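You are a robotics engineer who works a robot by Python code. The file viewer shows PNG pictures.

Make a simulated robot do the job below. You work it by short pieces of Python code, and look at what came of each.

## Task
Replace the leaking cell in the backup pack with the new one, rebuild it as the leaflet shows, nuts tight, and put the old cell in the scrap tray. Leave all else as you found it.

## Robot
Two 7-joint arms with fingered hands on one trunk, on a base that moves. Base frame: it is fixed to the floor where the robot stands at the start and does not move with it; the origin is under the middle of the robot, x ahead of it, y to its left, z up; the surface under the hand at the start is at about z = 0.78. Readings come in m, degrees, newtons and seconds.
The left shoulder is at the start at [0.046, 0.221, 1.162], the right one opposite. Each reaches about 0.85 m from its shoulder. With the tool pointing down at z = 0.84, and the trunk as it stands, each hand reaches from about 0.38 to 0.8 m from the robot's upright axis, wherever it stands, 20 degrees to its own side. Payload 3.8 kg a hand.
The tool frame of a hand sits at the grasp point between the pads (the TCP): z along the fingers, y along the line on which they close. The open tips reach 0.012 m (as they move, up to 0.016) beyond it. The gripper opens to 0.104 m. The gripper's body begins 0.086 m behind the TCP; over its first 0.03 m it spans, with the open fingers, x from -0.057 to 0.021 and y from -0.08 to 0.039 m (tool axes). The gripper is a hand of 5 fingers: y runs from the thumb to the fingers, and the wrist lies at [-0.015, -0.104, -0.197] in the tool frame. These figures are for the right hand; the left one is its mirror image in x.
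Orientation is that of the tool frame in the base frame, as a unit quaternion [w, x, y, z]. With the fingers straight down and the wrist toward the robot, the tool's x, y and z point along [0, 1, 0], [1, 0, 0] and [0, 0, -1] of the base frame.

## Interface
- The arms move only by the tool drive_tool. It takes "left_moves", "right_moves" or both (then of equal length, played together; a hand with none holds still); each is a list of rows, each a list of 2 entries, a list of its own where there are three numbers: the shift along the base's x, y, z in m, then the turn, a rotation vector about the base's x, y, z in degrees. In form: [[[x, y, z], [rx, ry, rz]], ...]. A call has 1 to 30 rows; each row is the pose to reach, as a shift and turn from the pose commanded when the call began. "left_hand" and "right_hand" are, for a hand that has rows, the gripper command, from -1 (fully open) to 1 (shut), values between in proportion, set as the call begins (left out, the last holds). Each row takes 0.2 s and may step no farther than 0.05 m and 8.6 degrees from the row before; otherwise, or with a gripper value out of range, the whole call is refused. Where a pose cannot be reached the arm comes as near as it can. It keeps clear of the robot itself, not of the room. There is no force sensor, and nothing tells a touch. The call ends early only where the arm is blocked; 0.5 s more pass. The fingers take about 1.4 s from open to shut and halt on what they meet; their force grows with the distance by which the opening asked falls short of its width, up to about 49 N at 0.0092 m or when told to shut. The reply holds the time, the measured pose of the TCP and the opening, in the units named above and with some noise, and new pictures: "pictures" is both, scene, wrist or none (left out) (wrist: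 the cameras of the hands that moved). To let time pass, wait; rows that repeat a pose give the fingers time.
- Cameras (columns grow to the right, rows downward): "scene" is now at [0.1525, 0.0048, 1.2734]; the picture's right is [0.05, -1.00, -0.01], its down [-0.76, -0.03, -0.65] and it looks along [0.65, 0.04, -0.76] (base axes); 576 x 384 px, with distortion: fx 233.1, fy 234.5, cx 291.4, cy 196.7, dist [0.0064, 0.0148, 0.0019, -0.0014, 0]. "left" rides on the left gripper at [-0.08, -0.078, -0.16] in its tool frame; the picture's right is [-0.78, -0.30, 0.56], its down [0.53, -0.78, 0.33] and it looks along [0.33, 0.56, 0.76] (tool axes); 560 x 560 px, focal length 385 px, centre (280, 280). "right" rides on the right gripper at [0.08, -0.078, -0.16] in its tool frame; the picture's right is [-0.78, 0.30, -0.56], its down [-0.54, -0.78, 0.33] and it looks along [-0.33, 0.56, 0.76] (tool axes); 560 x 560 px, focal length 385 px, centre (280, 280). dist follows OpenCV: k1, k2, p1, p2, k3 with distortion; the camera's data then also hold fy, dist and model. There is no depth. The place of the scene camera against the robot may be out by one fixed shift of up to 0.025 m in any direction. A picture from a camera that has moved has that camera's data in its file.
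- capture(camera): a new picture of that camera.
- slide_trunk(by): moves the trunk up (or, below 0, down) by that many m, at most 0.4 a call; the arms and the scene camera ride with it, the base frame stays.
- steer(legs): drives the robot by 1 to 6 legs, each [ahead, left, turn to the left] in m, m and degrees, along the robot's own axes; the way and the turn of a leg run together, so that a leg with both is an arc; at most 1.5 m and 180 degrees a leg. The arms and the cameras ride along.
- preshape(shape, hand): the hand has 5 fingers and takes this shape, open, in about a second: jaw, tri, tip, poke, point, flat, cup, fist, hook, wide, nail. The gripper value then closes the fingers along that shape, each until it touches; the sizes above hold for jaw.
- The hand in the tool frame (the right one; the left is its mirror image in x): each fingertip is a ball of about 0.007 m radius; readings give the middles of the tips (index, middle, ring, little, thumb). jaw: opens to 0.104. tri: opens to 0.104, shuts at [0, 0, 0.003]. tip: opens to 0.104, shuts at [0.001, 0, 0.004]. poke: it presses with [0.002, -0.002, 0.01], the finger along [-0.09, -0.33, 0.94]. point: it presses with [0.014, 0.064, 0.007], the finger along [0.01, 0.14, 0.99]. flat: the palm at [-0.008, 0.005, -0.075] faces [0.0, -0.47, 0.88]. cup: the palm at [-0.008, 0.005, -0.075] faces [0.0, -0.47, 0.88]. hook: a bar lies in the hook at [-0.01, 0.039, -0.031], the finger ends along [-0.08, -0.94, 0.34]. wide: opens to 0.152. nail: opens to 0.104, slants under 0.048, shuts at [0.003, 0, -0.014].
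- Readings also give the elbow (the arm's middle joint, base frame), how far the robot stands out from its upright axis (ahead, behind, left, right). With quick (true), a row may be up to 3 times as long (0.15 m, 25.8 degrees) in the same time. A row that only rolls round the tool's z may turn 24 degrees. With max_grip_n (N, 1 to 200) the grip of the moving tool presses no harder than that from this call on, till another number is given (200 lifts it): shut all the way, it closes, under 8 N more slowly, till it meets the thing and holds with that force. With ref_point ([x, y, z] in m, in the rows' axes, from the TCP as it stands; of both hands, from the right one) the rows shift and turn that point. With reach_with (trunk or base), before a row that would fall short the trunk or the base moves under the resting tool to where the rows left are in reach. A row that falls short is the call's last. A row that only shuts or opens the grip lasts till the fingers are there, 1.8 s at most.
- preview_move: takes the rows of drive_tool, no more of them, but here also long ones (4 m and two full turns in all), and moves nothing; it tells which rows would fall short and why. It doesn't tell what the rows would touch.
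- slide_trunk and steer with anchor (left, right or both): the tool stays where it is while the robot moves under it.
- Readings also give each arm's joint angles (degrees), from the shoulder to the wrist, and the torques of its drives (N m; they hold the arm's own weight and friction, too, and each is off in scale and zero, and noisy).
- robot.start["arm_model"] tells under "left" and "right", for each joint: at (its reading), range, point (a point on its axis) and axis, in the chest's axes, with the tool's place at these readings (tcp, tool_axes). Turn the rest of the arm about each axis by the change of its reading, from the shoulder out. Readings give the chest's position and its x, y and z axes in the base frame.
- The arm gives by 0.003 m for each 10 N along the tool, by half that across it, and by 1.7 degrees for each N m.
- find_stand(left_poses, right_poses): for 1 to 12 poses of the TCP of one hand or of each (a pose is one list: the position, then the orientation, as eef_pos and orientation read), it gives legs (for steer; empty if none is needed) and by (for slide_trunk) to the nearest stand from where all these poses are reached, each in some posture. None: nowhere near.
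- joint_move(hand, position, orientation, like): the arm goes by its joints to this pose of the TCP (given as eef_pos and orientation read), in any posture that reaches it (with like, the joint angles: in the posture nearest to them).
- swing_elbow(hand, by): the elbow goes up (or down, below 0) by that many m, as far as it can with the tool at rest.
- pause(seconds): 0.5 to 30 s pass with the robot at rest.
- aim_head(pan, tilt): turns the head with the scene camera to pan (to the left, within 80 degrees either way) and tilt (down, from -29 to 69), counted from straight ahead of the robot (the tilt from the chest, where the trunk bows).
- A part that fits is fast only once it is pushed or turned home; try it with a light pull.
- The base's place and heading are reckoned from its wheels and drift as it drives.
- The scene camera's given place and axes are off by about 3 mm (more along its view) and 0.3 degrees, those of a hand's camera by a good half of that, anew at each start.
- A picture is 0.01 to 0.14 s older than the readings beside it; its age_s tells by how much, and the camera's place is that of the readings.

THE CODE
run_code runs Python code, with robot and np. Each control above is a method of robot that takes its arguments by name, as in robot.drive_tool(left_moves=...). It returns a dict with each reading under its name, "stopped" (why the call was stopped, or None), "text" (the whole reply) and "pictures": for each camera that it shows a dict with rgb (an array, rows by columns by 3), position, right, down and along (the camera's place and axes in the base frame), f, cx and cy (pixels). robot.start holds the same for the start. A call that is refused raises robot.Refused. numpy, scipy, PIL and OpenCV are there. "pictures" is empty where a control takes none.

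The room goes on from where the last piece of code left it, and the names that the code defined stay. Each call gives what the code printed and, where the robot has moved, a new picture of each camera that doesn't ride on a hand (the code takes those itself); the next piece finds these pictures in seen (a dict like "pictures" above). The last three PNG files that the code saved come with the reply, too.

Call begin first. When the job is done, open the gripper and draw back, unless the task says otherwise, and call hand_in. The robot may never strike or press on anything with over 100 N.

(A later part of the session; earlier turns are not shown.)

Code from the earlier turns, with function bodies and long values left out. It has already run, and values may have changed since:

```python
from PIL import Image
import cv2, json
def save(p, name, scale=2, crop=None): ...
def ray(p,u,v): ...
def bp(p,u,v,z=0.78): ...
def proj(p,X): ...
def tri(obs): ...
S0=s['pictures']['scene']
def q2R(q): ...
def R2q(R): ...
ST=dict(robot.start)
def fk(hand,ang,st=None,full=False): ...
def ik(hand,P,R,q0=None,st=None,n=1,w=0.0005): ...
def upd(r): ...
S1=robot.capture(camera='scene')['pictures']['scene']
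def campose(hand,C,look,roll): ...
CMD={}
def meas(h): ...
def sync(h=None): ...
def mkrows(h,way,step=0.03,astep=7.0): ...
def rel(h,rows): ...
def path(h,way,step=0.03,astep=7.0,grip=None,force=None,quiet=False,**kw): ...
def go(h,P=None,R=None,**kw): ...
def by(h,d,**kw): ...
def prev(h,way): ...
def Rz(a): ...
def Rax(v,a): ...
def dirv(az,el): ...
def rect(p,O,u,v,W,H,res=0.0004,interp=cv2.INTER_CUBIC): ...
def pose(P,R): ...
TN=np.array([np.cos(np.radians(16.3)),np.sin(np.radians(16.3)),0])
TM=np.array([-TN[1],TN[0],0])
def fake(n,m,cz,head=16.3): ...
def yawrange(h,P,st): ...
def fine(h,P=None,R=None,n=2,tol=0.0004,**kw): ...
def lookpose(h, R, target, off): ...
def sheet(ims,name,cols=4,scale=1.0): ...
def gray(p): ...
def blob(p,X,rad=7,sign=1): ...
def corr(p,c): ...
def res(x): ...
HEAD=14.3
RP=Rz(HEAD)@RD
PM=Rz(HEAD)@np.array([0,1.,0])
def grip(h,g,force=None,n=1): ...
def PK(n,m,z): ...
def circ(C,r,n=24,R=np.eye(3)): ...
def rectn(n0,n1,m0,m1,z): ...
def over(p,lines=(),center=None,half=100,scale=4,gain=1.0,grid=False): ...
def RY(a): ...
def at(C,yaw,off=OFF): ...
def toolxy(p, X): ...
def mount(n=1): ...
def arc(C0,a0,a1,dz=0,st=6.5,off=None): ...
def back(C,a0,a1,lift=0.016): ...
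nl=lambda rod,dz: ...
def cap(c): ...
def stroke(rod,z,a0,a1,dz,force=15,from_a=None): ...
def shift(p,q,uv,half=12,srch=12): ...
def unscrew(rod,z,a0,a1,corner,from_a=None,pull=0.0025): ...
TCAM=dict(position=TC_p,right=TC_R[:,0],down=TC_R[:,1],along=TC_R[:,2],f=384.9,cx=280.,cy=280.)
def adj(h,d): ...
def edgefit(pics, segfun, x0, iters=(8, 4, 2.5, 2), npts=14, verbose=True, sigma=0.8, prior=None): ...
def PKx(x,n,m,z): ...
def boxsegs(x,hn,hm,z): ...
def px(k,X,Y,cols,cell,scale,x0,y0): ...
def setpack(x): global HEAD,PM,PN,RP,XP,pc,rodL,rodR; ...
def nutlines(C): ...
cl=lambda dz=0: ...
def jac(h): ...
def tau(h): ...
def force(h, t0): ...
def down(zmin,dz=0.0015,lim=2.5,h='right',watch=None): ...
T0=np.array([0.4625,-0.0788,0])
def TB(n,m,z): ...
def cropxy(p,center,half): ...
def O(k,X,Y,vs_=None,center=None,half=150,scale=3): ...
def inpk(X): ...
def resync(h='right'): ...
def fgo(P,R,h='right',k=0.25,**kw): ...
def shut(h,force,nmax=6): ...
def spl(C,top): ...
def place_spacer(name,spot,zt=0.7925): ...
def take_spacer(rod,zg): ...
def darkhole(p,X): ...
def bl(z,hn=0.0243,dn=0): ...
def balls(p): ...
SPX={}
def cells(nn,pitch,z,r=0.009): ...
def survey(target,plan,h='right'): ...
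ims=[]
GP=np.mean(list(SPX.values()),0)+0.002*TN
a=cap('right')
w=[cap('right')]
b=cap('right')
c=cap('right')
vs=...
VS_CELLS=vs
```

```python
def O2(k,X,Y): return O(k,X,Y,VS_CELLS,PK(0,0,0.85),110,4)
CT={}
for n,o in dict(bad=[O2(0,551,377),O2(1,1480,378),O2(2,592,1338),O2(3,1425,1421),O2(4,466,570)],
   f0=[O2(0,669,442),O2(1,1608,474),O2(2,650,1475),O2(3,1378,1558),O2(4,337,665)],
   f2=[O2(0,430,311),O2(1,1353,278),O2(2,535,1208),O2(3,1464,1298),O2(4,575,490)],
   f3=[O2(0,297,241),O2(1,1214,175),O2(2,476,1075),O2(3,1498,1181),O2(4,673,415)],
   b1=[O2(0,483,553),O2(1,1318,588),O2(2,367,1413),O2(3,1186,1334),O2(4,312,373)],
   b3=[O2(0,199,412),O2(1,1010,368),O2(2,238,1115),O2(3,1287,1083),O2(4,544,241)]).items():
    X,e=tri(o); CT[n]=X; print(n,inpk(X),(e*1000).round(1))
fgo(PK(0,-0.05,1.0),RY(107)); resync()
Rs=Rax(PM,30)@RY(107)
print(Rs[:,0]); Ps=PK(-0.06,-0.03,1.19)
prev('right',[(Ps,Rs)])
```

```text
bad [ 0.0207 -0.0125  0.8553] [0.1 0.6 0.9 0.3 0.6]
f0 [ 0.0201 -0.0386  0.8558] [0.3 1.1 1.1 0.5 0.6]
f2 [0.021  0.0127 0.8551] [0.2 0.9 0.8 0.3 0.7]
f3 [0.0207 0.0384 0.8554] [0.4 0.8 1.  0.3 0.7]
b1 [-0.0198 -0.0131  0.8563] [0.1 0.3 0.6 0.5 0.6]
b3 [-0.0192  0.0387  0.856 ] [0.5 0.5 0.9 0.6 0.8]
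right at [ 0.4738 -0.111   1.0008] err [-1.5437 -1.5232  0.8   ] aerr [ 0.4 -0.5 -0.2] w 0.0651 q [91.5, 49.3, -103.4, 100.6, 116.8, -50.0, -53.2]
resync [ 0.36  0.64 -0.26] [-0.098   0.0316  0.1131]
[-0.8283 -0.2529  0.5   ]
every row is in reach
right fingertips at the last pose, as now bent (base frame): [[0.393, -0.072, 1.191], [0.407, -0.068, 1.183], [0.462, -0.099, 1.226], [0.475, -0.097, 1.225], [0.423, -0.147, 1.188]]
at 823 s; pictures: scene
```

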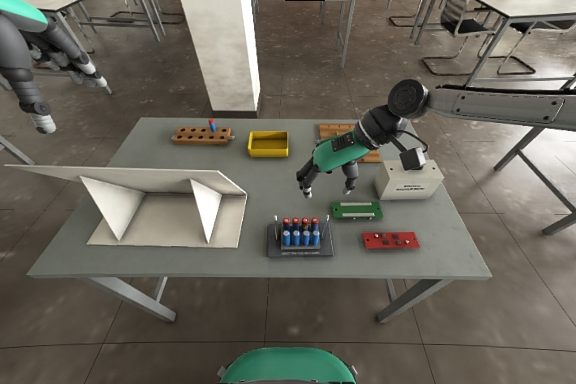

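```python
fgo(Ps,Rs); grip('right',0.6,force=15,n=3); print(ST['right_width'],ST['right_fingertips'])
a=cap('scene'); print(a['position'])
Pm,Rm=meas('right'); off=np.array([0.0145,-0.010,0])
im=rect(a,Pm-off+Rm@np.array([0,0.06,-0.09]),-Rm[:,1],Rm[:,2],0.13,0.12,0.00015)
for k in range(0,14):
    x=int(k*0.01/0.00015); cv2.line(im,(x,0),(x,800),(255,255,0) if k!=6 else (255,0,0),1)
for k in range(0,13):
    y=int(k*0.01/0.00015); cv2.line(im,(0,y),(900,y),(255,255,0) if k!=9 else (255,0,0),1)
Image.fromarray(im).save('a.png')
```

```text
right at [ 0.4128 -0.1077  1.1905] err [0.6859 0.3585 0.5   ] aerr [-0.4  0.2  0. ] w 0.0651 q [104.1, 41.4, -95.4, 89.4, 144.4, -82.9, -34.4]
0.0205 [[0.009, 0.0173, 0.0041], [-0.0089, 0.0179, 0.0035], [-0.0251, -0.0069, -0.0562], [-0.0362, -0.0082, -0.0625], [0.0002, -0.0179, 0.0031]]
[ 0.1306 -0.1181  1.3913]
at 827 s; pictures: scene, a.png
```

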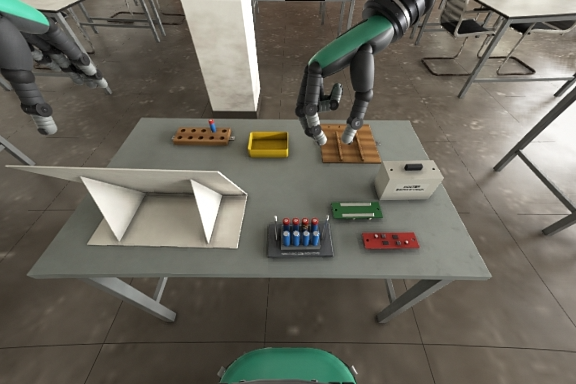

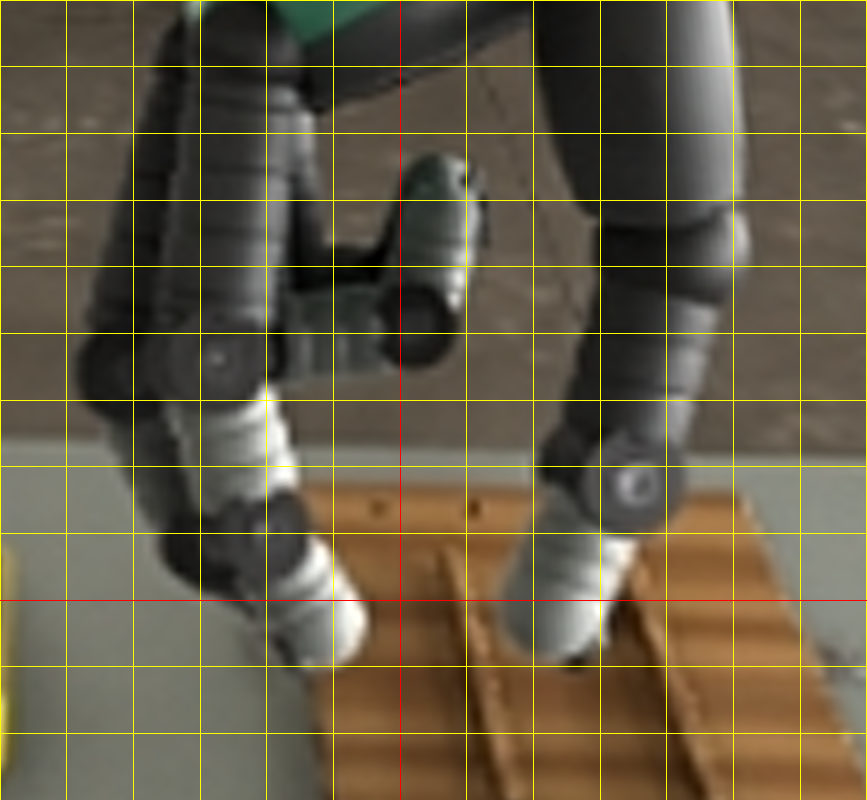

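```python
BAD=PK(0.0204,-0.0127,0.855); YC=HEAD+8; OC=np.array([-0.0003,0.0005,0])
fgo(PK(0,-0.05,1.05),RY(80)); fgo(*at([BAD[0],BAD[1],0.96],YC,OC)); grip('right',0.52,force=15,n=3); print(ST['right_width'],ST['right_fingertips'])
def cl8(z=0.8545): return [circ(PK(sn*0.020,(j-1.5)*0.0257,z),0.009) for sn in (-1,1) for j in range(4)]
fgo(*at([BAD[0],BAD[1],0.90],YC,OC),step=0.015); fgo(*at([BAD[0],BAD[1],0.872],YC,OC),step=0.008); a=cap('right')
sheet([over(a,cl8()+balls(a),(260,345),100,4.5,1.4)],'a.png',1)
```

```text
right at [ 0.4756 -0.1082  1.0498] err [ 0.2563  1.2768 -0.2   ] aerr [-0.1  0.2 -0.2] w 0.0204 q [105.4, 53.8, -111.9, 113.1, 99.6, -40.5, -9.9]
right at [ 0.484  -0.0687  0.9588] err [ 0.7423 -0.9392 -1.2   ] aerr [ 0.3  0.5 -0.1] w 0.0204 q [94.4, 36.6, -114.5, 114.1, 42.3, -60.2, 87.8]
0.0237 [[0.0085, 0.0201, 0.0042], [-0.0091, 0.0204, 0.0041], [-0.0251, -0.0069, -0.0562], [-0.0362, -0.0082, -0.0625], [-0.0005, -0.0192, 0.0023]]
right at [ 0.4834 -0.069   0.899 ] err [ 0.1423 -1.2392 -1.    ] aerr [0.4 0.4 0. ] w 0.0235 q [87.7, 33.7, -117.3, 108.8, 34.1, -56.9, 91.8]
right at [ 0.4827 -0.0693  0.8723] err [-0.5577 -1.5392  0.3   ] aerr [-0.2  0.3  0. ] w 0.0235 q [83.9, 32.1, -117.8, 105.4, 30.8, -55.9, 92.9]
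at 834 s; pictures: scene, a.png
```

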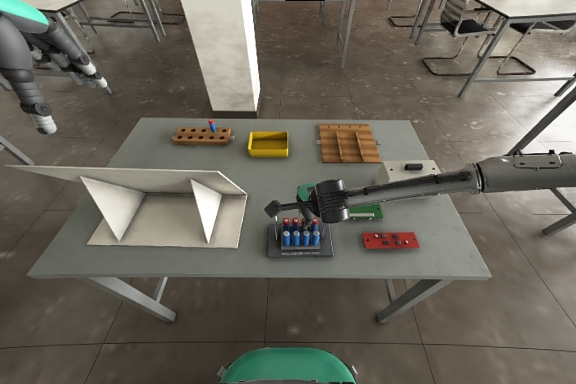

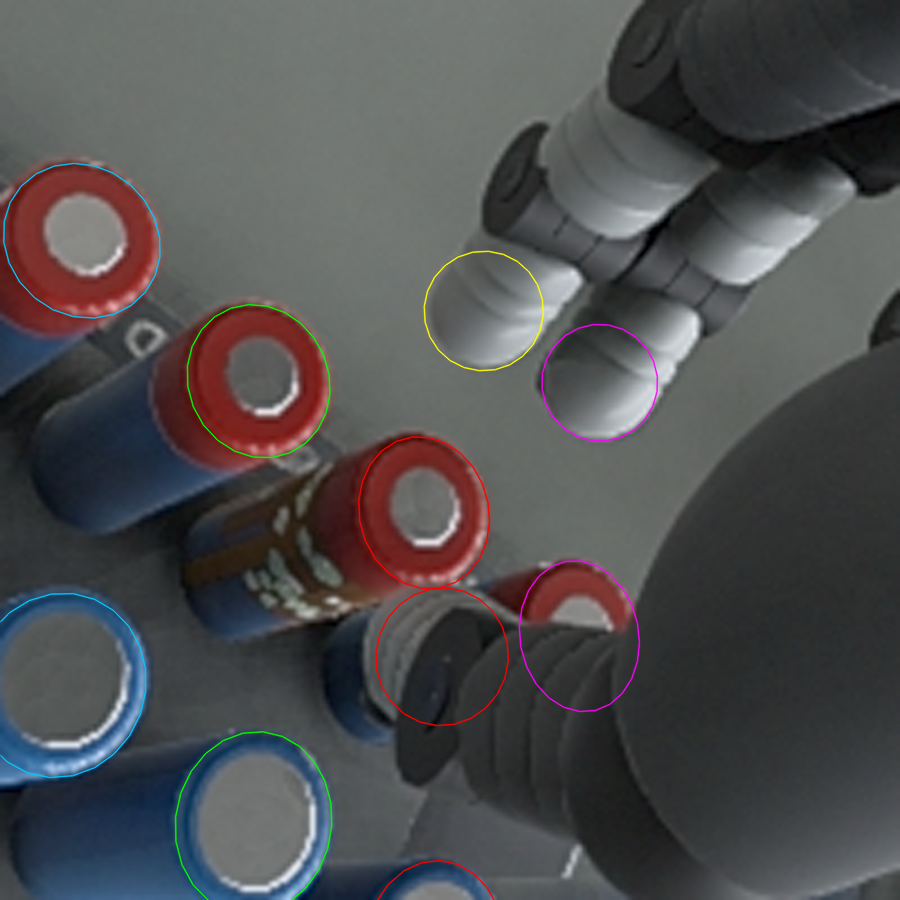

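```python
t=bp(TCAM,254.1,357.3,0.0165); print(t)
d=RY(YC)@np.array([t[0]-OC[0],t[1]-OC[1],0]); print(d)
P=CMD['right'][0]+0.8*d
go('right',[P[0],P[1],0.864],RY(YC),step=0.004); down(0.8525,dz=0.003,lim=4); a=cap('right')
shut('right',7); b=cap('right'); BAD_GRIP=b; BAD_POSE=(CMD['right'][0].copy(),YC); t0=tau('right')
by('right',[0,0,0.008],step=0.002); c=cap('right'); print(force('right',t0),ST['right_fingertips'])
sheet([over(x,cl8()+balls(x),(260,345),75,4,1.4) for x in (a,b,c)],'a.png',3)
```

```text
[0.001  0.0005 0.0165]
[-0.0006  0.0012  0.    ]
right at [ 0.4833 -0.0674  0.8636] err [ 0.6299 -0.2105 -0.4   ] aerr [ 0.1 -0.3  0. ] w 0.0235 q [83.3, 31.2, -118.7, 104.2, 29.2, -55.3, 94.4]
  z 0.861 meas 0.8633 F [ 0.9  0.9 -1.9]
  z 0.858 meas 0.8586 F [ 0.4  0.5 -1. ]
  z 0.855 meas 0.8563 F [ 0.9  1.  -1.8]
  z 0.8525 meas 0.8527 F [ 1.   1.1 -2.2]
shut 1 0.0114 [[0.0096, 0.012, 0.0037], [-0.0081, 0.0131, 0.0037], [-0.0258, -0.0062, -0.0652], [-0.0362, -0.007, -0.0695], [0.0002, -0.0132, 0.0025]]
right at [ 0.483  -0.0668  0.8605] err [0.3299 0.3895 0.    ] aerr [-0.1 -0.4  0. ] w 0.0114 q [82.5, 31.0, -118.3, 103.7, 28.7, -55.3, 94.3]
[-0.8532 -0.973   2.3746] [[0.0096, 0.012, 0.0037], [-0.0081, 0.0131, 0.0037], [-0.0262, -0.0043, -0.0658], [-0.0374, -0.0059, -0.0716], [0.0002, -0.0132, 0.0025]]
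at 841 s; pictures: scene, a.png
```

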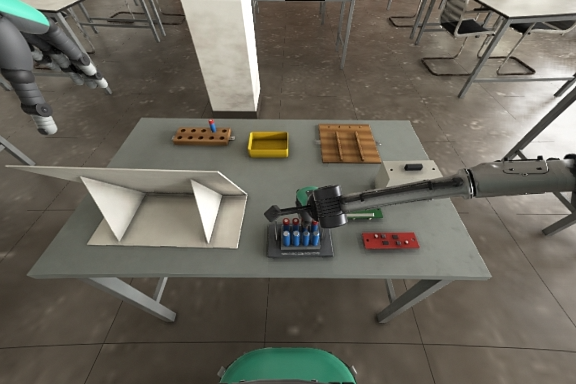

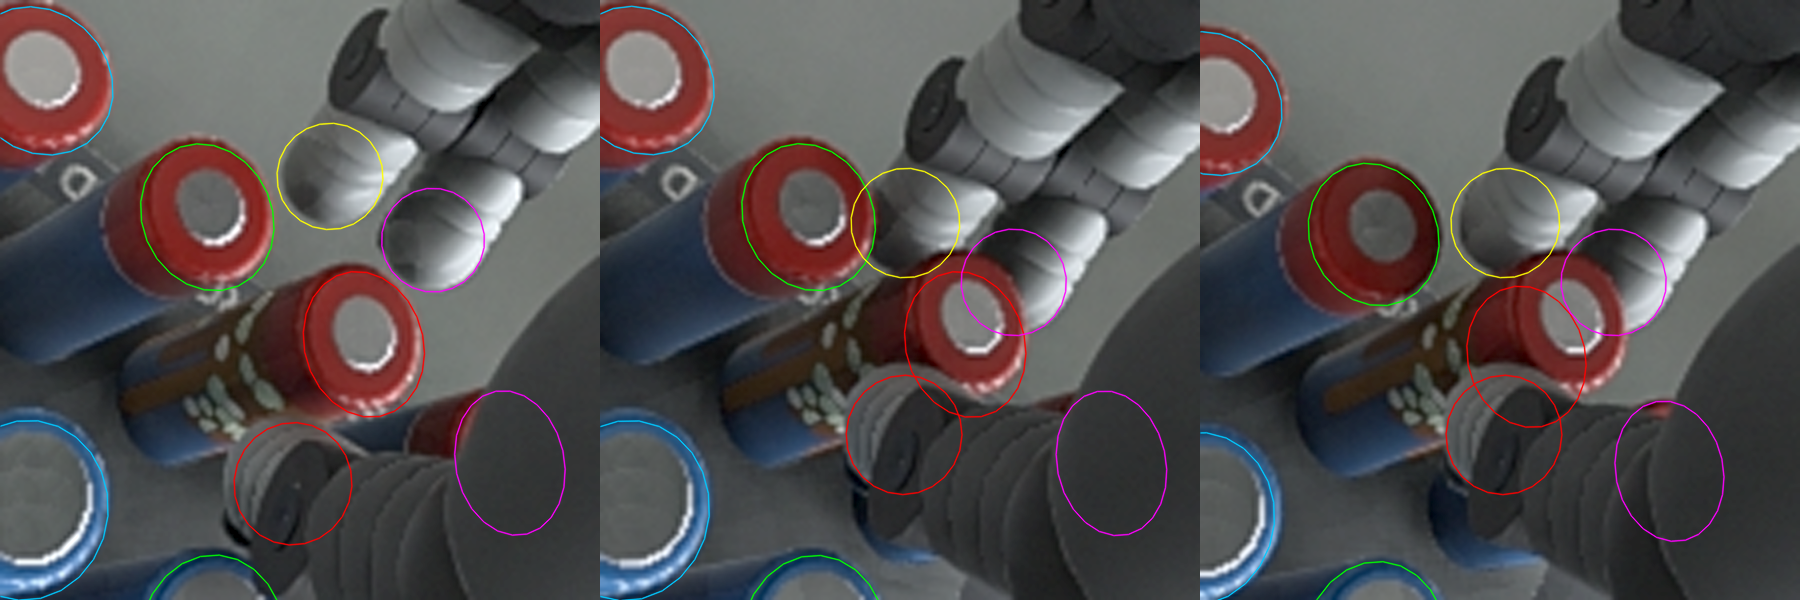

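```python
by('right',[0,0,0.015],step=0.003); a=cap('right')
by('right',[0,0,0.055],step=0.005); b=cap('right'); print(ST['right_fingertips'])
by('right',[0,0,0.06],step=0.008); c=cap('right'); BAD_HELD=c
pk=[circ(PK(0.020,-0.0128,0.80),0.0095),circ(PK(0.020,-0.0128,0.79),0.0095)]
sheet([over(x,pk,(240,355),75,4,1.6) for x in (a,b,c)],'a.png',3)
```

```text
right at [ 0.483  -0.0648  0.875 ] err [ 0.3299  2.3895 -0.5   ] aerr [ 0.1 -0.3  0. ] w 0.0114 q [83.9, 32.0, -117.4, 105.5, 30.4, -56.4, 93.1]
right at [ 0.4831 -0.0655  0.932 ] err [0.4299 1.6895 1.5   ] aerr [-0.1 -0.4 -0.1] w 0.0108 q [92.0, 34.6, -116.3, 112.1, 38.2, -59.4, 90.3]
[[0.0086, 0.01, 0.0039], [-0.0088, 0.0119, 0.0027], [-0.025, -0.0044, -0.066], [-0.0374, -0.0059, -0.0716], [0.0003, -0.0134, 0.0036]]
right at [ 0.4831 -0.0661  0.9913] err [0.4299 1.0895 0.8   ] aerr [-0.1 -0.4  0. ] w 0.0111 q [97.6, 37.2, -112.6, 116.2, 46.1, -62.8, 85.8]
at 847 s; pictures: scene, a.png
```

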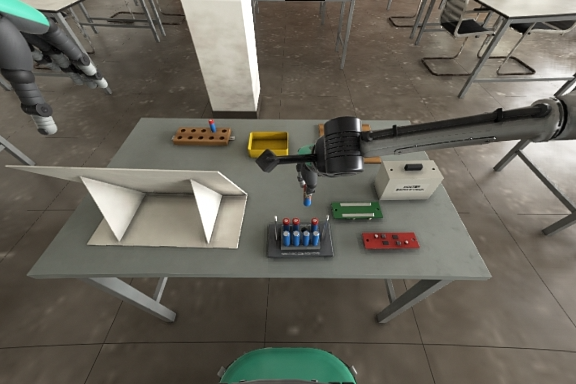

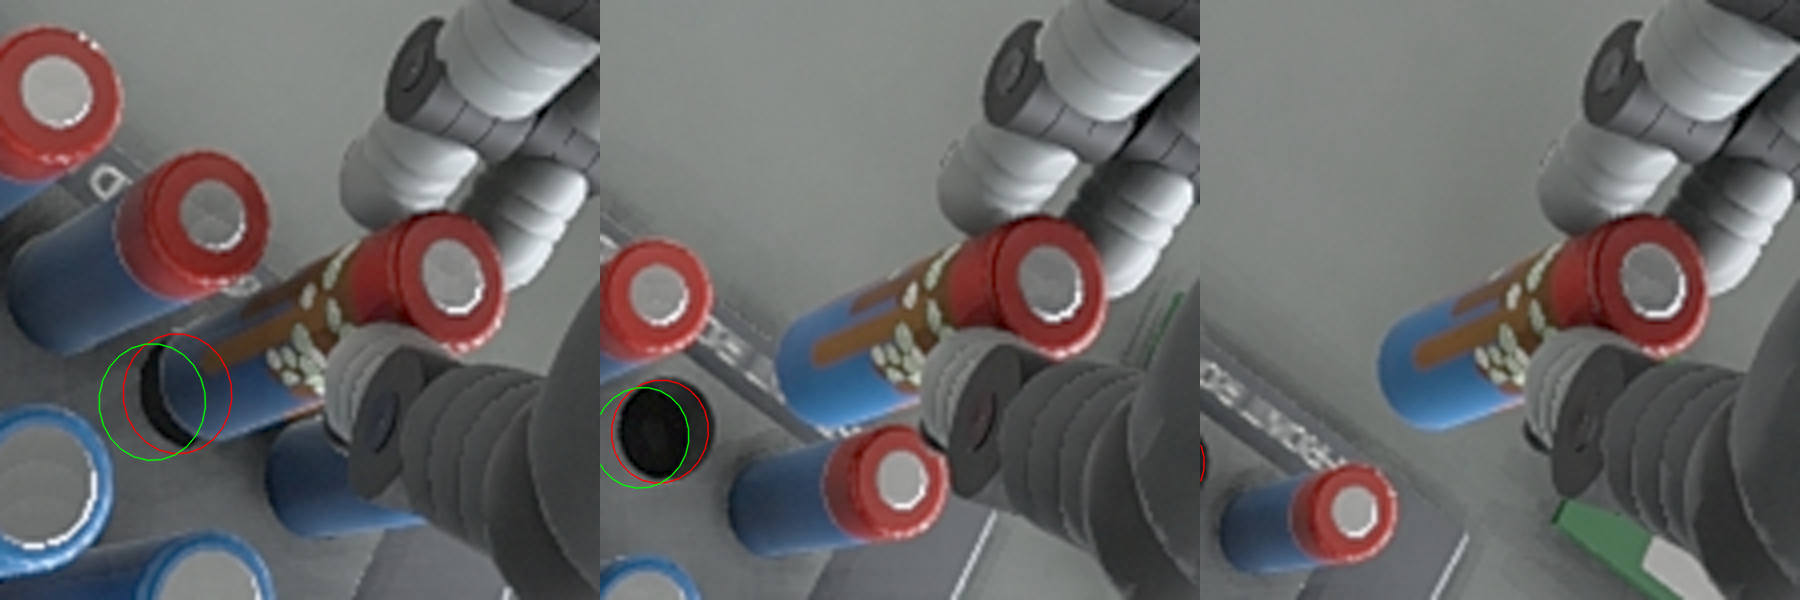

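```python
top=bp(TCAM,165+453.5/4-0.5,280+279.5/4-0.5,-0.003); print(top)
def cyl(top,bot,r=0.009):
    ax=(bot-top)/np.linalg.norm(bot-top); a=np.cross(ax,[0,1.,0]); a/=np.linalg.norm(a); R=np.stack([a,np.cross(ax,a),ax],1)
    return [circ(top,r,R=R),circ(bot,r,R=R)]
def intool(p): return dict(TCAM,rgb=p['rgb'])
bot=bp(TCAM,223.5,372.5,0.062); print(bot)
OLDP=TB(0.18,0.02,0.8425)
fgo([OLDP[0],OLDP[1],0.99],RY(YC),step=0.02); fgo(OLDP+[0,0,0.03],RY(YC),step=0.02); fgo(OLDP+[0,0,0.006],RY(YC),step=0.006)
w=[cap('right')]; down(0.838,dz=0.0012,lim=3,watch=w)
for x in w: print(shift(w[0],x,(278,349))[0],shift(w[0],x,(222,372))[0])
sheet([over(intool(x),cyl(top,bot),(240,355),75,4,1.6) for x in (c,w[0],w[-1])],'a.png',3)
```

```text
[-0.0008  0.002  -0.003 ]
[-0.0035  0.0013  0.062 ]
right at [ 0.6304 -0.0075  0.9908] err [0.7484 1.5839 0.8   ] aerr [-0.2 -0.1  0. ] w 0.0109 q [93.1, 20.4, -109.1, 74.8, 62.9, -49.3, 60.9]
right at [ 0.6292 -0.0081  0.8735] err [-0.4516  0.9839  1.    ] aerr [-0.  -0.3  0. ] w 0.0109 q [81.7, 14.2, -113.7, 62.6, 54.6, -39.1, 66.0]
right at [ 0.6307 -0.009   0.8464] err [ 1.0484  0.0839 -2.1   ] aerr [-0.1 -0.2 -0.1] w 0.0109 q [78.3, 12.2, -113.7, 58.0, 53.5, -36.9, 65.5]
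  z 0.8468 meas 0.846 F [-0.3 -0.2  0.4]
  z 0.8456 meas 0.8461 F [-0.2 -0.1  0.1]
  z 0.8444 meas 0.8441 F [-0.5 -0.3  0.5]
  z 0.8432 meas 0.8436 F [-0.1 -0.1 -0. ]
  z 0.842 meas 0.8431 F [-0.3 -0.2  0.2]
  z 0.8408 meas 0.8418 F [ 0.1  0.2 -2.4]
  z 0.8396 meas 0.8417 F [-0.   0.1 -3.7]
[-0.0188 -0.0008] [ 0.0024 -0.0232]
[ 0.0015 -0.0182] [-0.0273 -0.068 ]
[-0.0231 -0.0024] [-0.0283 -0.0374]
[-0.0215 -0.0057] [-0.0177 -0.0068]
[-0.0232 -0.0003] [0.012  0.0016]
[-0.0214 -0.0037] [ 0.0389 -0.0092]
[0.1524 0.1091] [ 0.5452 -0.2225]
[0.4747 0.1459] [ 0.41   -0.4038]
at 856 s; pictures: scene, a.png
```

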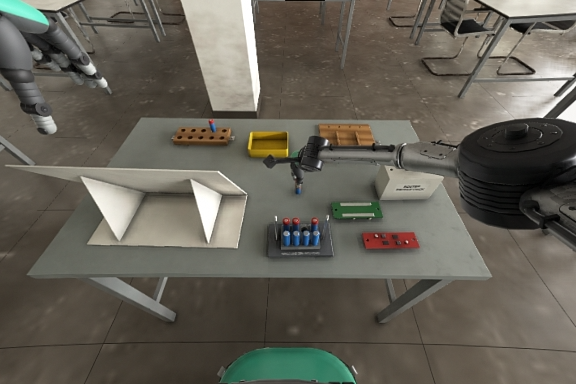

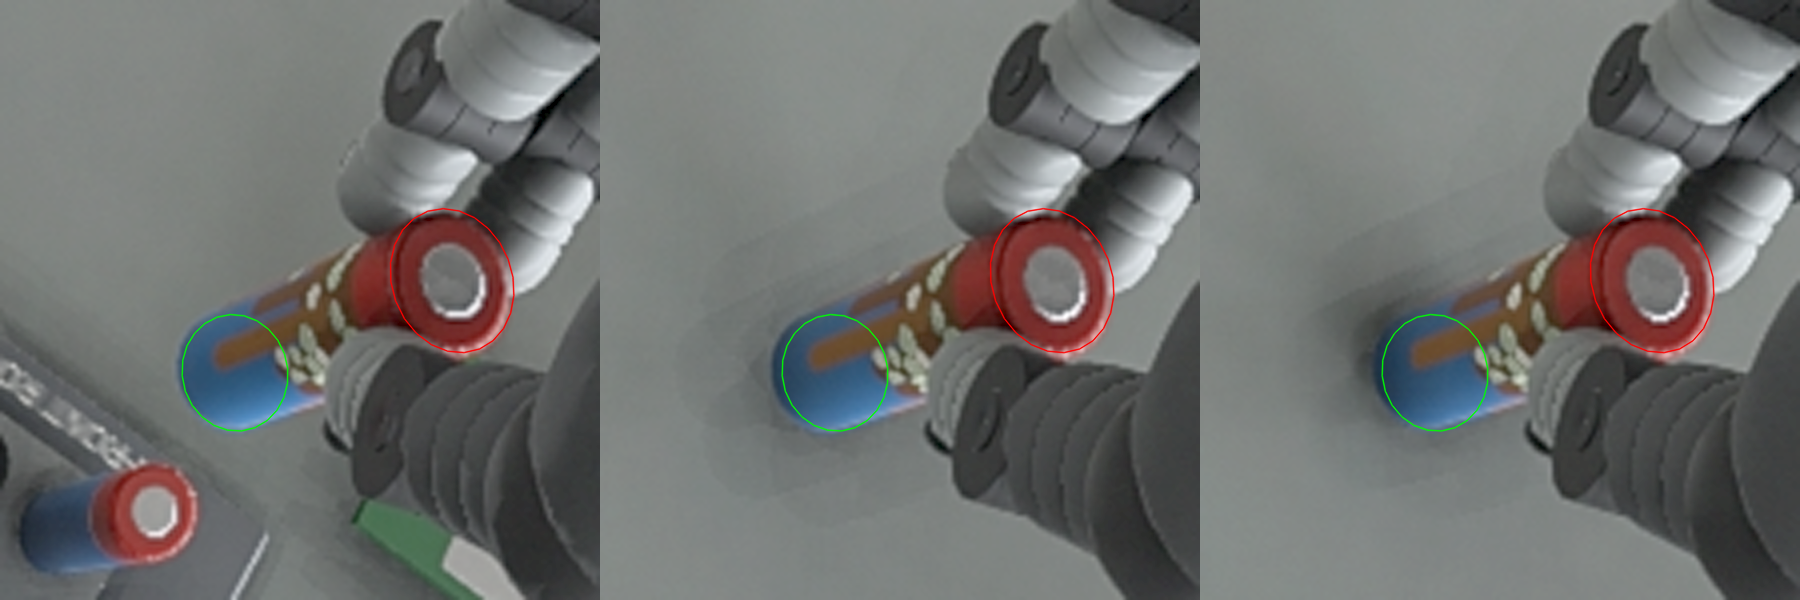

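```python
by('right',[0,0,0.001],quiet=True); OLD_PUT=(CMD['right'][0].copy(),YC)
grip('right',0.35,force=5,n=4); a=cap('right'); OLD_OPEN=a
by('right',[0,0,0.05],step=0.008); b=cap('right')
fgo(TB(0.1,-0.1,1.05),RY(YC))
sheet([over(x,[],(240,355),75,4,1.6) for x in (a,b)],'a.png',2)
r=upd(robot.aim_head(pan=40,tilt=30)); v1=r['pictures']['scene']
r=upd(robot.aim_head(pan=-35,tilt=30)); v2=r['pictures']['scene']
r=upd(robot.aim_head(pan=0,tilt=30)); v3=r['pictures']['scene']
sheet([v1,v2,v3],'b.png',2,1.6)
def intb(X): d=X-T0; return np.array([d@TN,d@TM,X[2]])
for n,(u,v) in dict(pillarL=(540,538),pillarR=(678,523),legRtable=(1318,566),leg2=(1470,707),leg3=(1575,730),legLeftTable=(175,507),legfar=(1185,397)).items(): print(n,intb(bp(S1,u/3,v/3,0)))
print('table corners',[intb(bp(S0,u/3,v/3,0.78)+[0.0145,-0.01,0]) for u,v in ((1170,291),(1594,701),(247,397))], 'cell',intb(np.array([0.846,0.41,0.84])))
```

```text
right at [ 0.6291 -0.0099  0.8908] err [-0.8137 -0.8371  0.225 ] aerr [-0.2 -0.2  0. ] w 0.034 q [83.8, 15.8, -113.0, 65.7, 55.5, -41.0, 65.6]
right at [ 0.5856 -0.1451  1.0499] err [-0.9472  1.6139 -0.1   ] aerr [-0.1 -0.1 -0.1] w 0.034 q [105.2, 50.3, -111.4, 107.0, 62.9, -53.7, 59.5]
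pillarL [1.7887 0.8499 0.    ]
pillarR [1.764  0.3891 0.    ]
legRtable [ 1.0366 -1.642   0.    ]
leg2 [ 0.4513 -1.6321  0.    ]
leg3 [ 0.3338 -1.8233  0.    ]
legLeftTable [2.2727 2.1029 0.    ]
legfar [ 2.1823 -1.8663  0.    ]
table corners [array([ 0.5951, -0.4916,  0.78  ]), array([-0.1021, -0.4746,  0.78  ]), array([0.6227, 0.7143, 0.78  ])] cell [0.5053 0.3615 0.84  ]
at 867 s; pictures: scene, a.png, b.png
```

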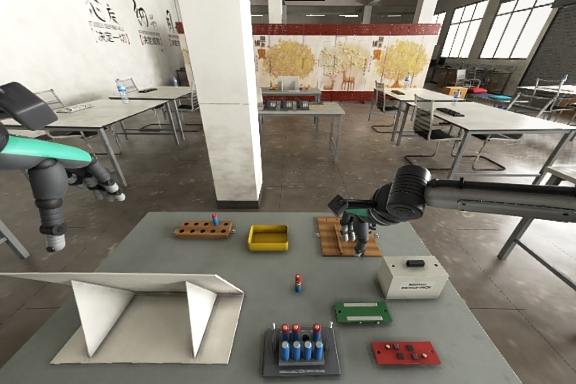

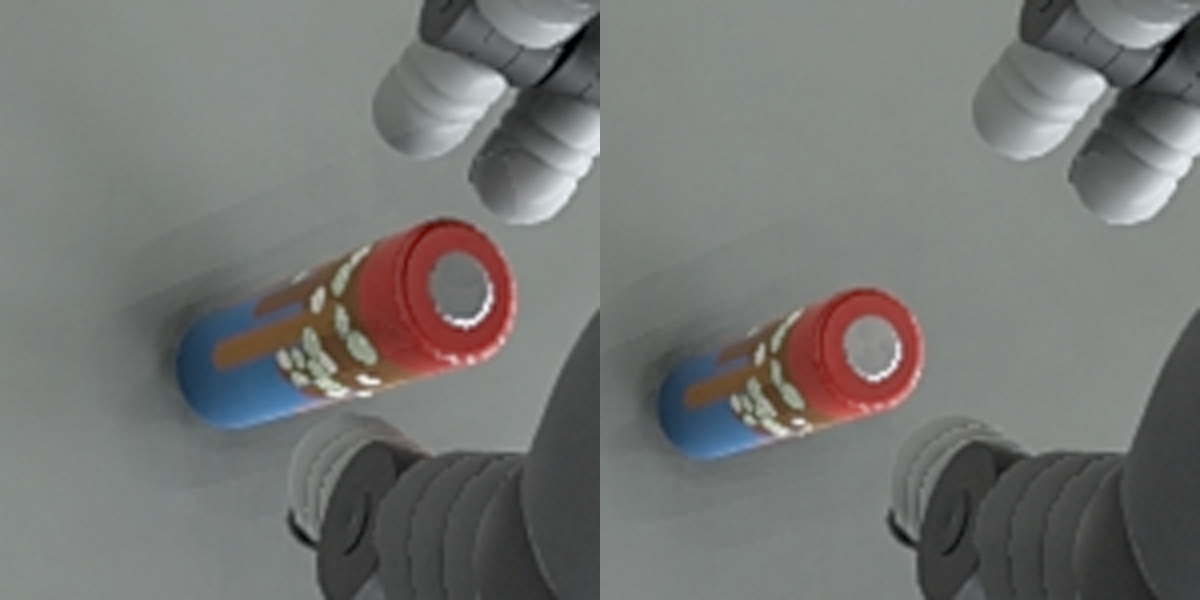

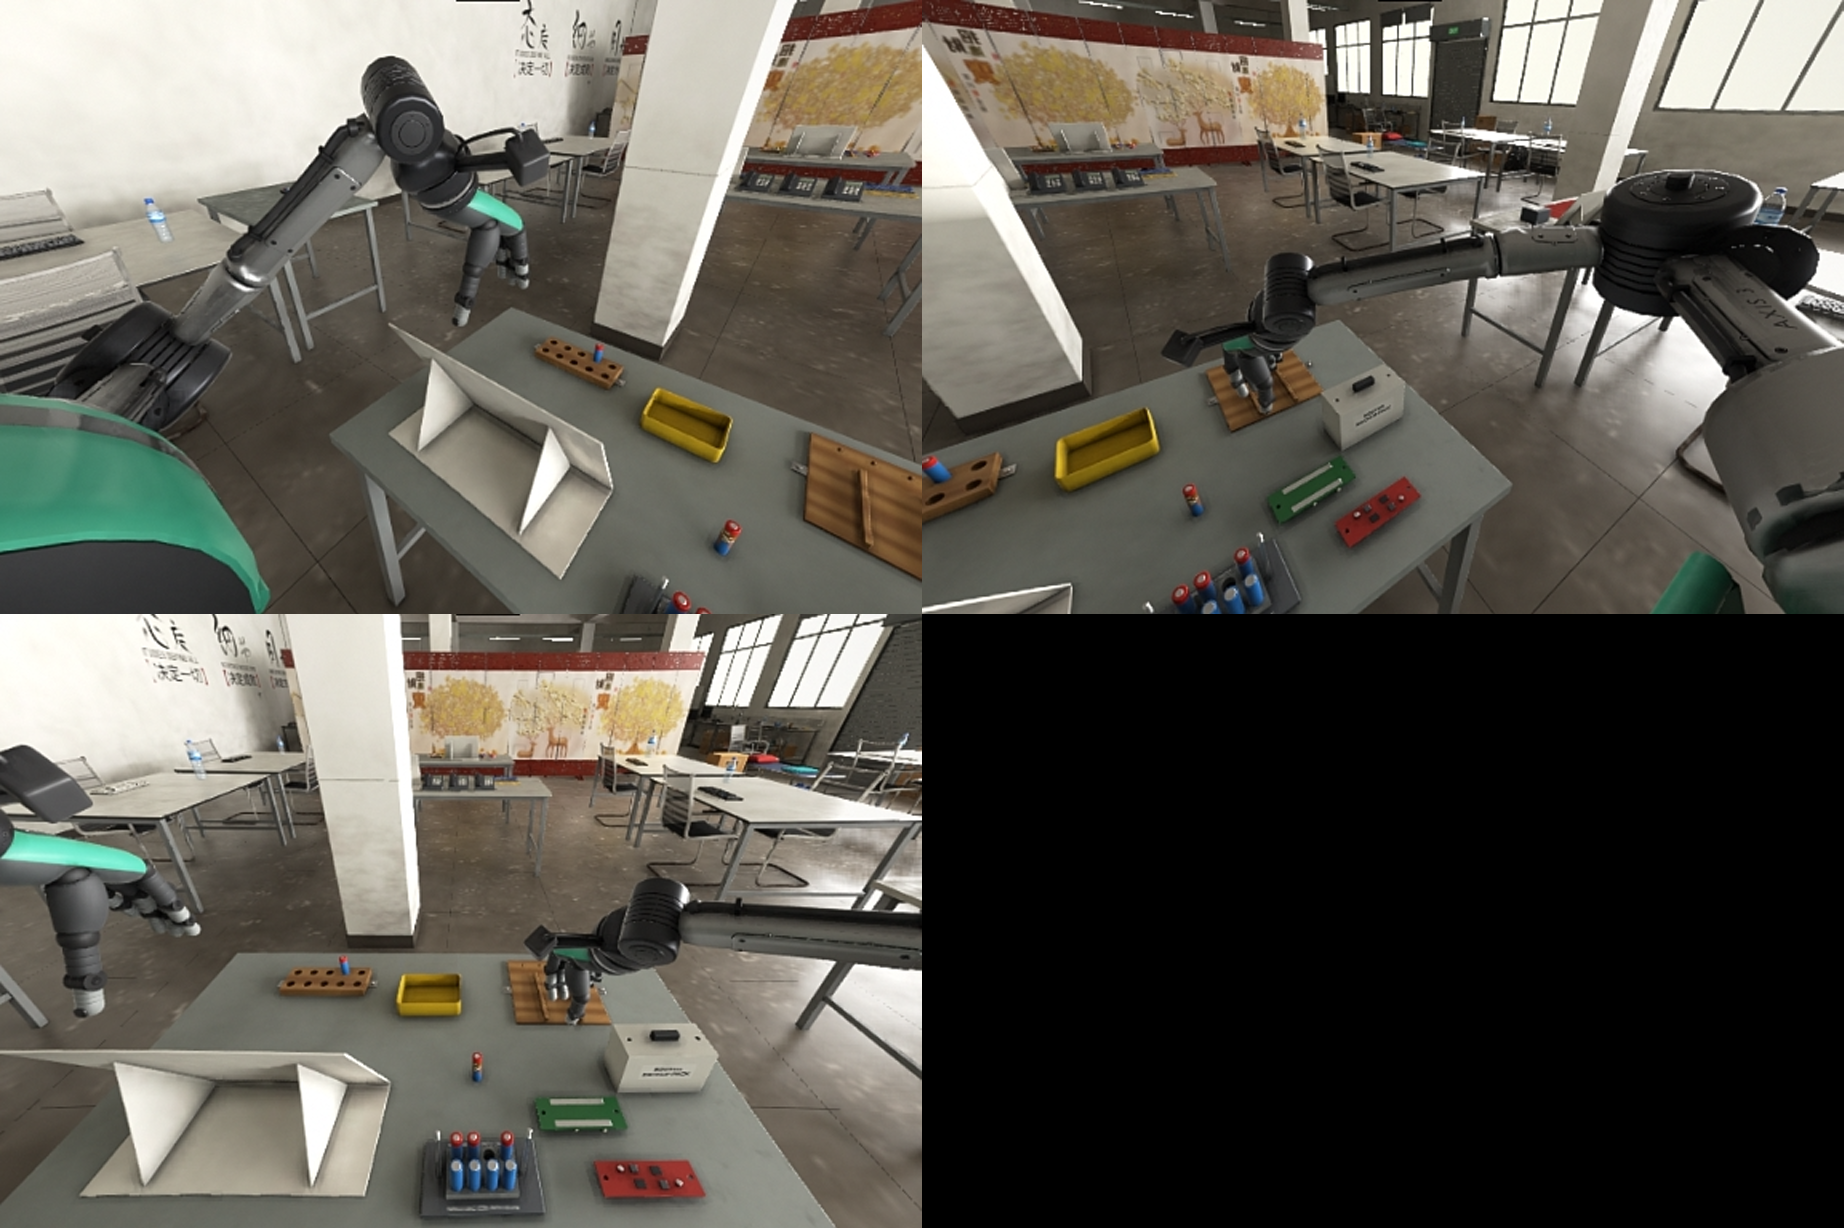

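```python
for n,(u,v) in dict(chairfoot=(205,415),chairfoot2=(175,437),leg=(298,360),leg2=(310,347),leg3=(383,312),tableleg=(399,604)).items(): print(n,intb(bp(v1,u/1.6,v/1.6,0)))
for n,(u,v) in dict(chairtop=(115,252)).items(): print(n,intb(bp(v1,u/1.6,v/1.6,0.9)))
print('robot',intb(np.array([ST['robot x, y, heading'][0],ST['robot x, y, heading'][1],0])))
fgo(TB(0.05,-0.15,1.15),RY(YC))
HOME=list(ST['robot x, y, heading']); HOME_Q=list(ST['right_joint angles']); HOME_CHEST=ST['chest position']
r=upd(robot.steer(legs=[[-0.15,0,0]])); sync(); print(ST['robot x, y, heading'],ST['stands out'])
r=upd(robot.aim_head(pan=60,tilt=25)); v4=r['pictures']['scene']; save(v4,'a.png',2.5)
```

```text
chairfoot [-0.1427  2.072   0.    ]
chairfoot2 [-0.2858  2.0298  0.    ]
leg [0.3905 2.1177 0.    ]
leg2 [0.5096 2.1827 0.    ]
leg3 [1.0866 2.1517 0.    ]
tableleg [-0.0624  0.6711  0.    ]
chairtop [-0.1493  2.0309  0.9   ]
robot [-0.4346  0.0585  0.    ]
right at [ 0.5542 -0.2087  1.1517] err [1.6097 0.0375 1.7   ] aerr [-0.1 -0.1 -0.1] w 0.034 q [117.8, 64.8, -107.7, 117.8, 75.5, -63.8, 48.5]
[-0.1166, -0.1907, 16.0] [0.549, 0.373, 0.557, 0.545]
at 872 s; pictures: scene, a.png
```

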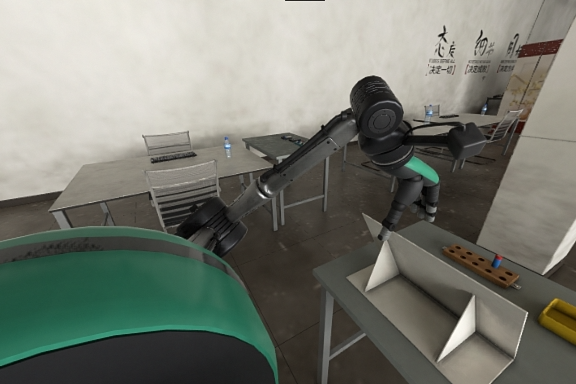

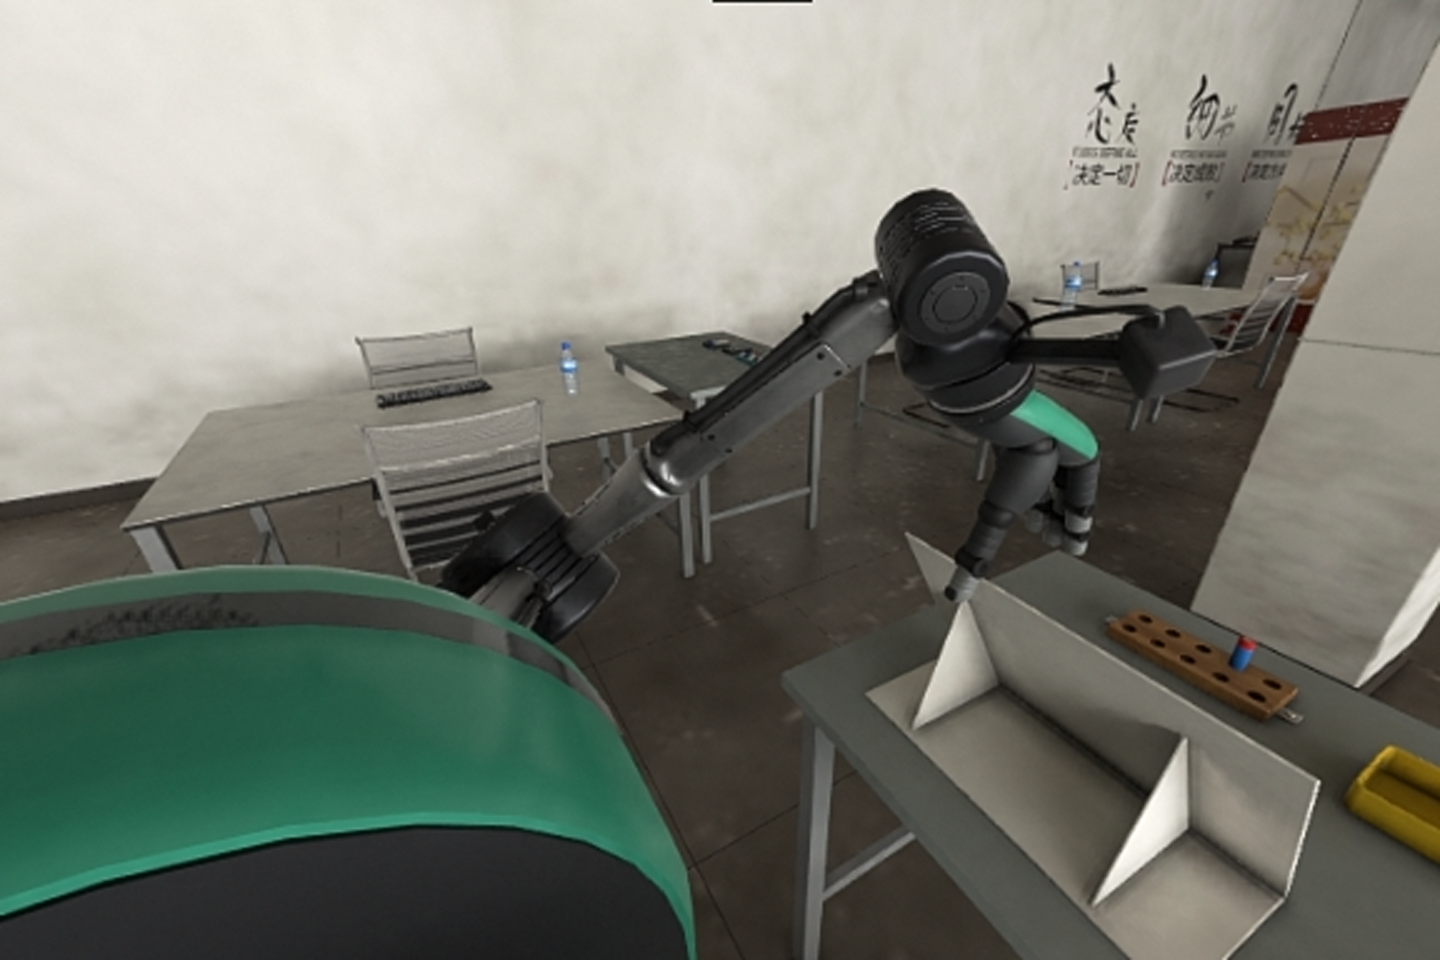

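```python
def where():
    x,y,h=ST['robot x, y, heading']; t=intb(np.array([x,y,0])); print('robot n,m,head',t[:2],h); return t[0],t[1],h
upd(robot.aim_head(pan=0,tilt=40))
r=upd(robot.steer(legs=[[0,1.15,0]])); where(); a=r['pictures']['scene']
if not r['stopped']:
    r=upd(robot.steer(legs=[[1.2,0,0]])); where(); b=r['pictures']['scene']
if not r['stopped']:
    r=upd(robot.steer(legs=[[0,0,-90]])); where(); c=r['pictures']['scene']
sync(); sheet([a,b,c],'a.png',2,1.5)
```

```text
robot n,m,head [-0.5864  1.2218] 15.7
robot n,m,head [0.6331 1.2106] 15.6
robot n,m,head [0.6314 1.2124] -73.9
at 895 s; pictures: scene, a.png
```

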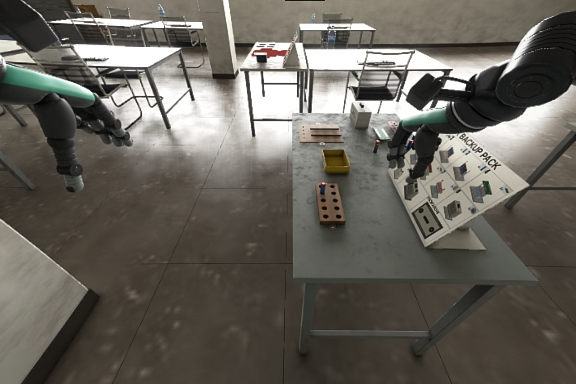

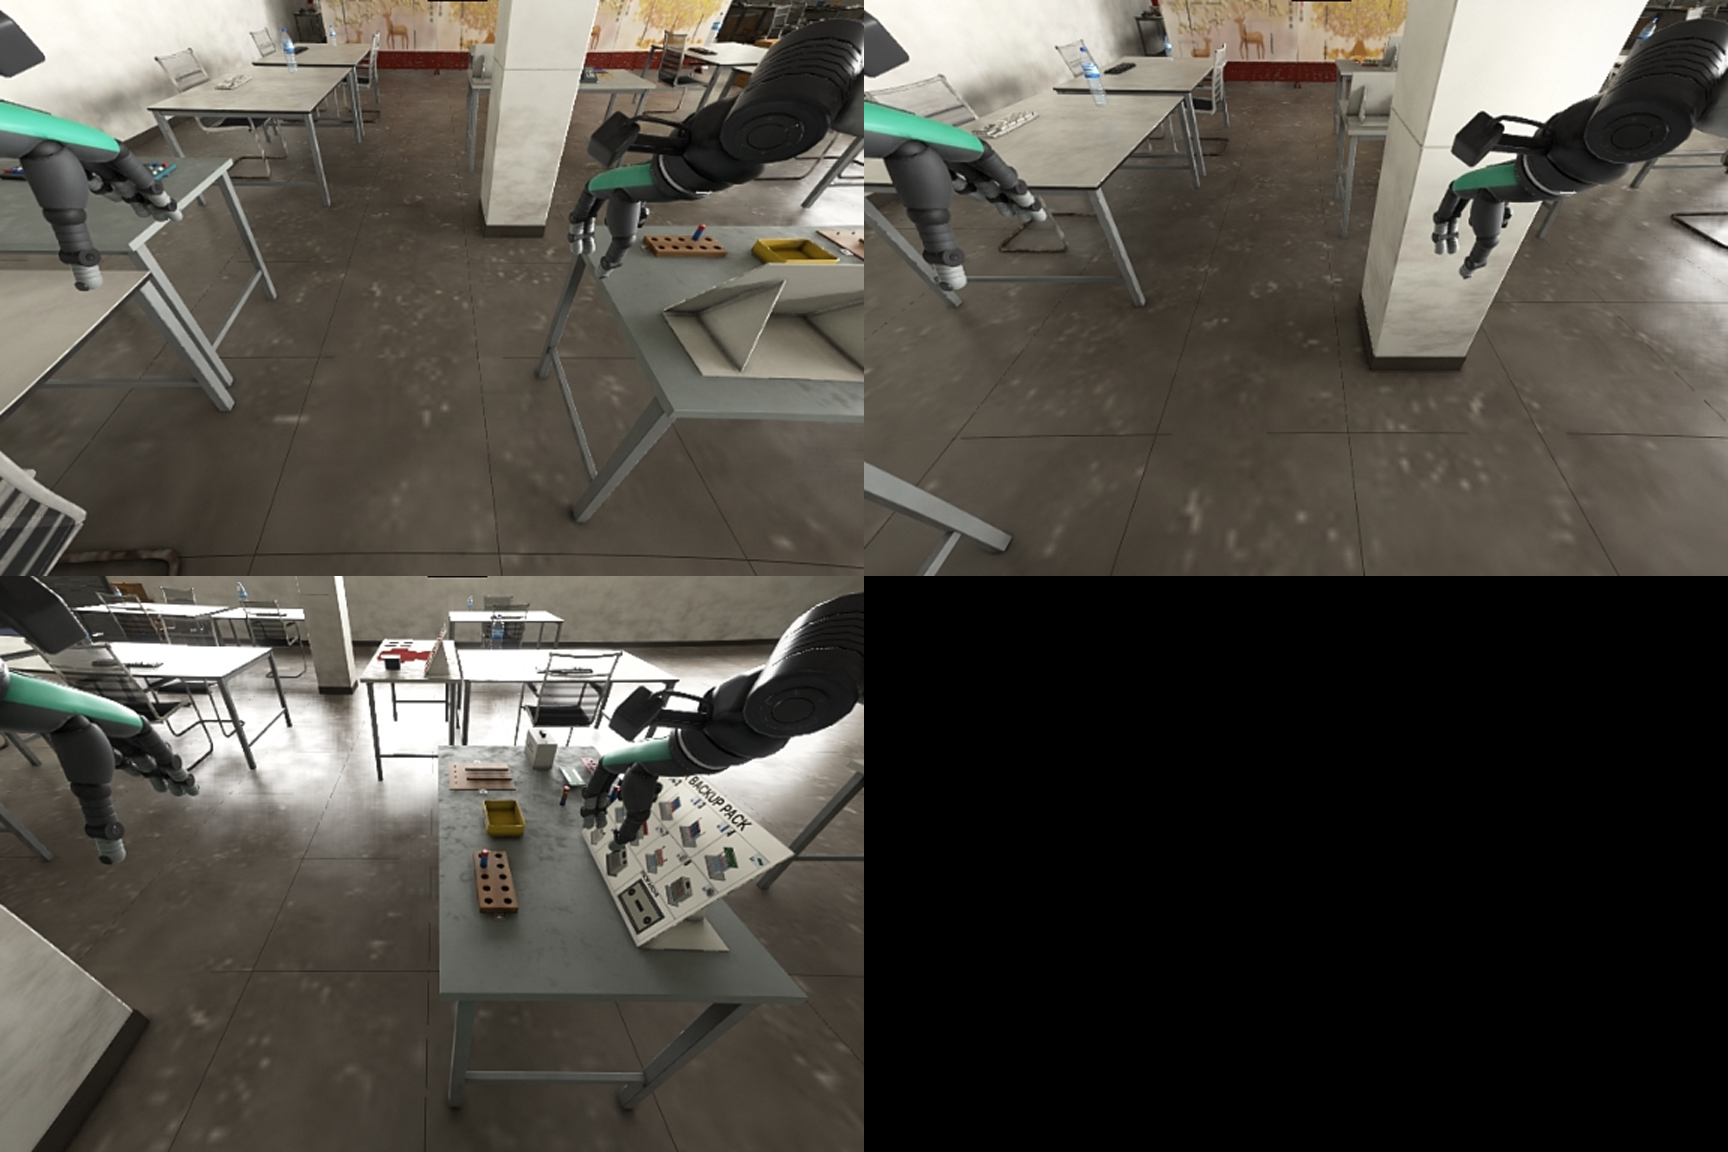

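```python
for n,(u,v,z) in dict(cornerL=(440,992-576,0.78),cornerR=(805,997-576,0.78),leg=(455,1105-576,0),cell=(484,852-576,0.85)).items(): print(n,intb(bp(c,u/1.5,v/1.5,z)))
r=upd(robot.steer(legs=[[0.17,0,0]])); where(); sync()
r=upd(robot.slide_trunk(by=-0.05)); sync(); print(ST['chest position'],ST['right_eef_pos'],ST['right_elbow'])
YN=-73.7+15
s=cap('scene'); save(s,'a.png',2.5)
prev('right',[(TB(0.48,0.40,0.98),RY(YN)),(TB(0.5,0.36,0.84),RY(YN))])
```

```text
cornerL [0.6252 0.7413 0.78  ]
cornerR [-0.0662  0.7459  0.78  ]
leg [0.5686 0.7196 0.    ]
cell [0.5104 0.3962 0.85  ]
robot n,m,head [0.6334 1.0415] -73.4
[0.7736, 1.1089, 1.2331] [0.716, 0.5725, 1.1015] [0.3723, 0.7988, 1.2017]
every row is in reach
right fingertips at the last pose, as now bent (base frame): [[0.862, 0.392, 0.835], [0.846, 0.383, 0.835], [0.817, 0.401, 0.894], [0.807, 0.396, 0.901], [0.829, 0.43, 0.836]]
at 898 s; pictures: scene, a.png
```

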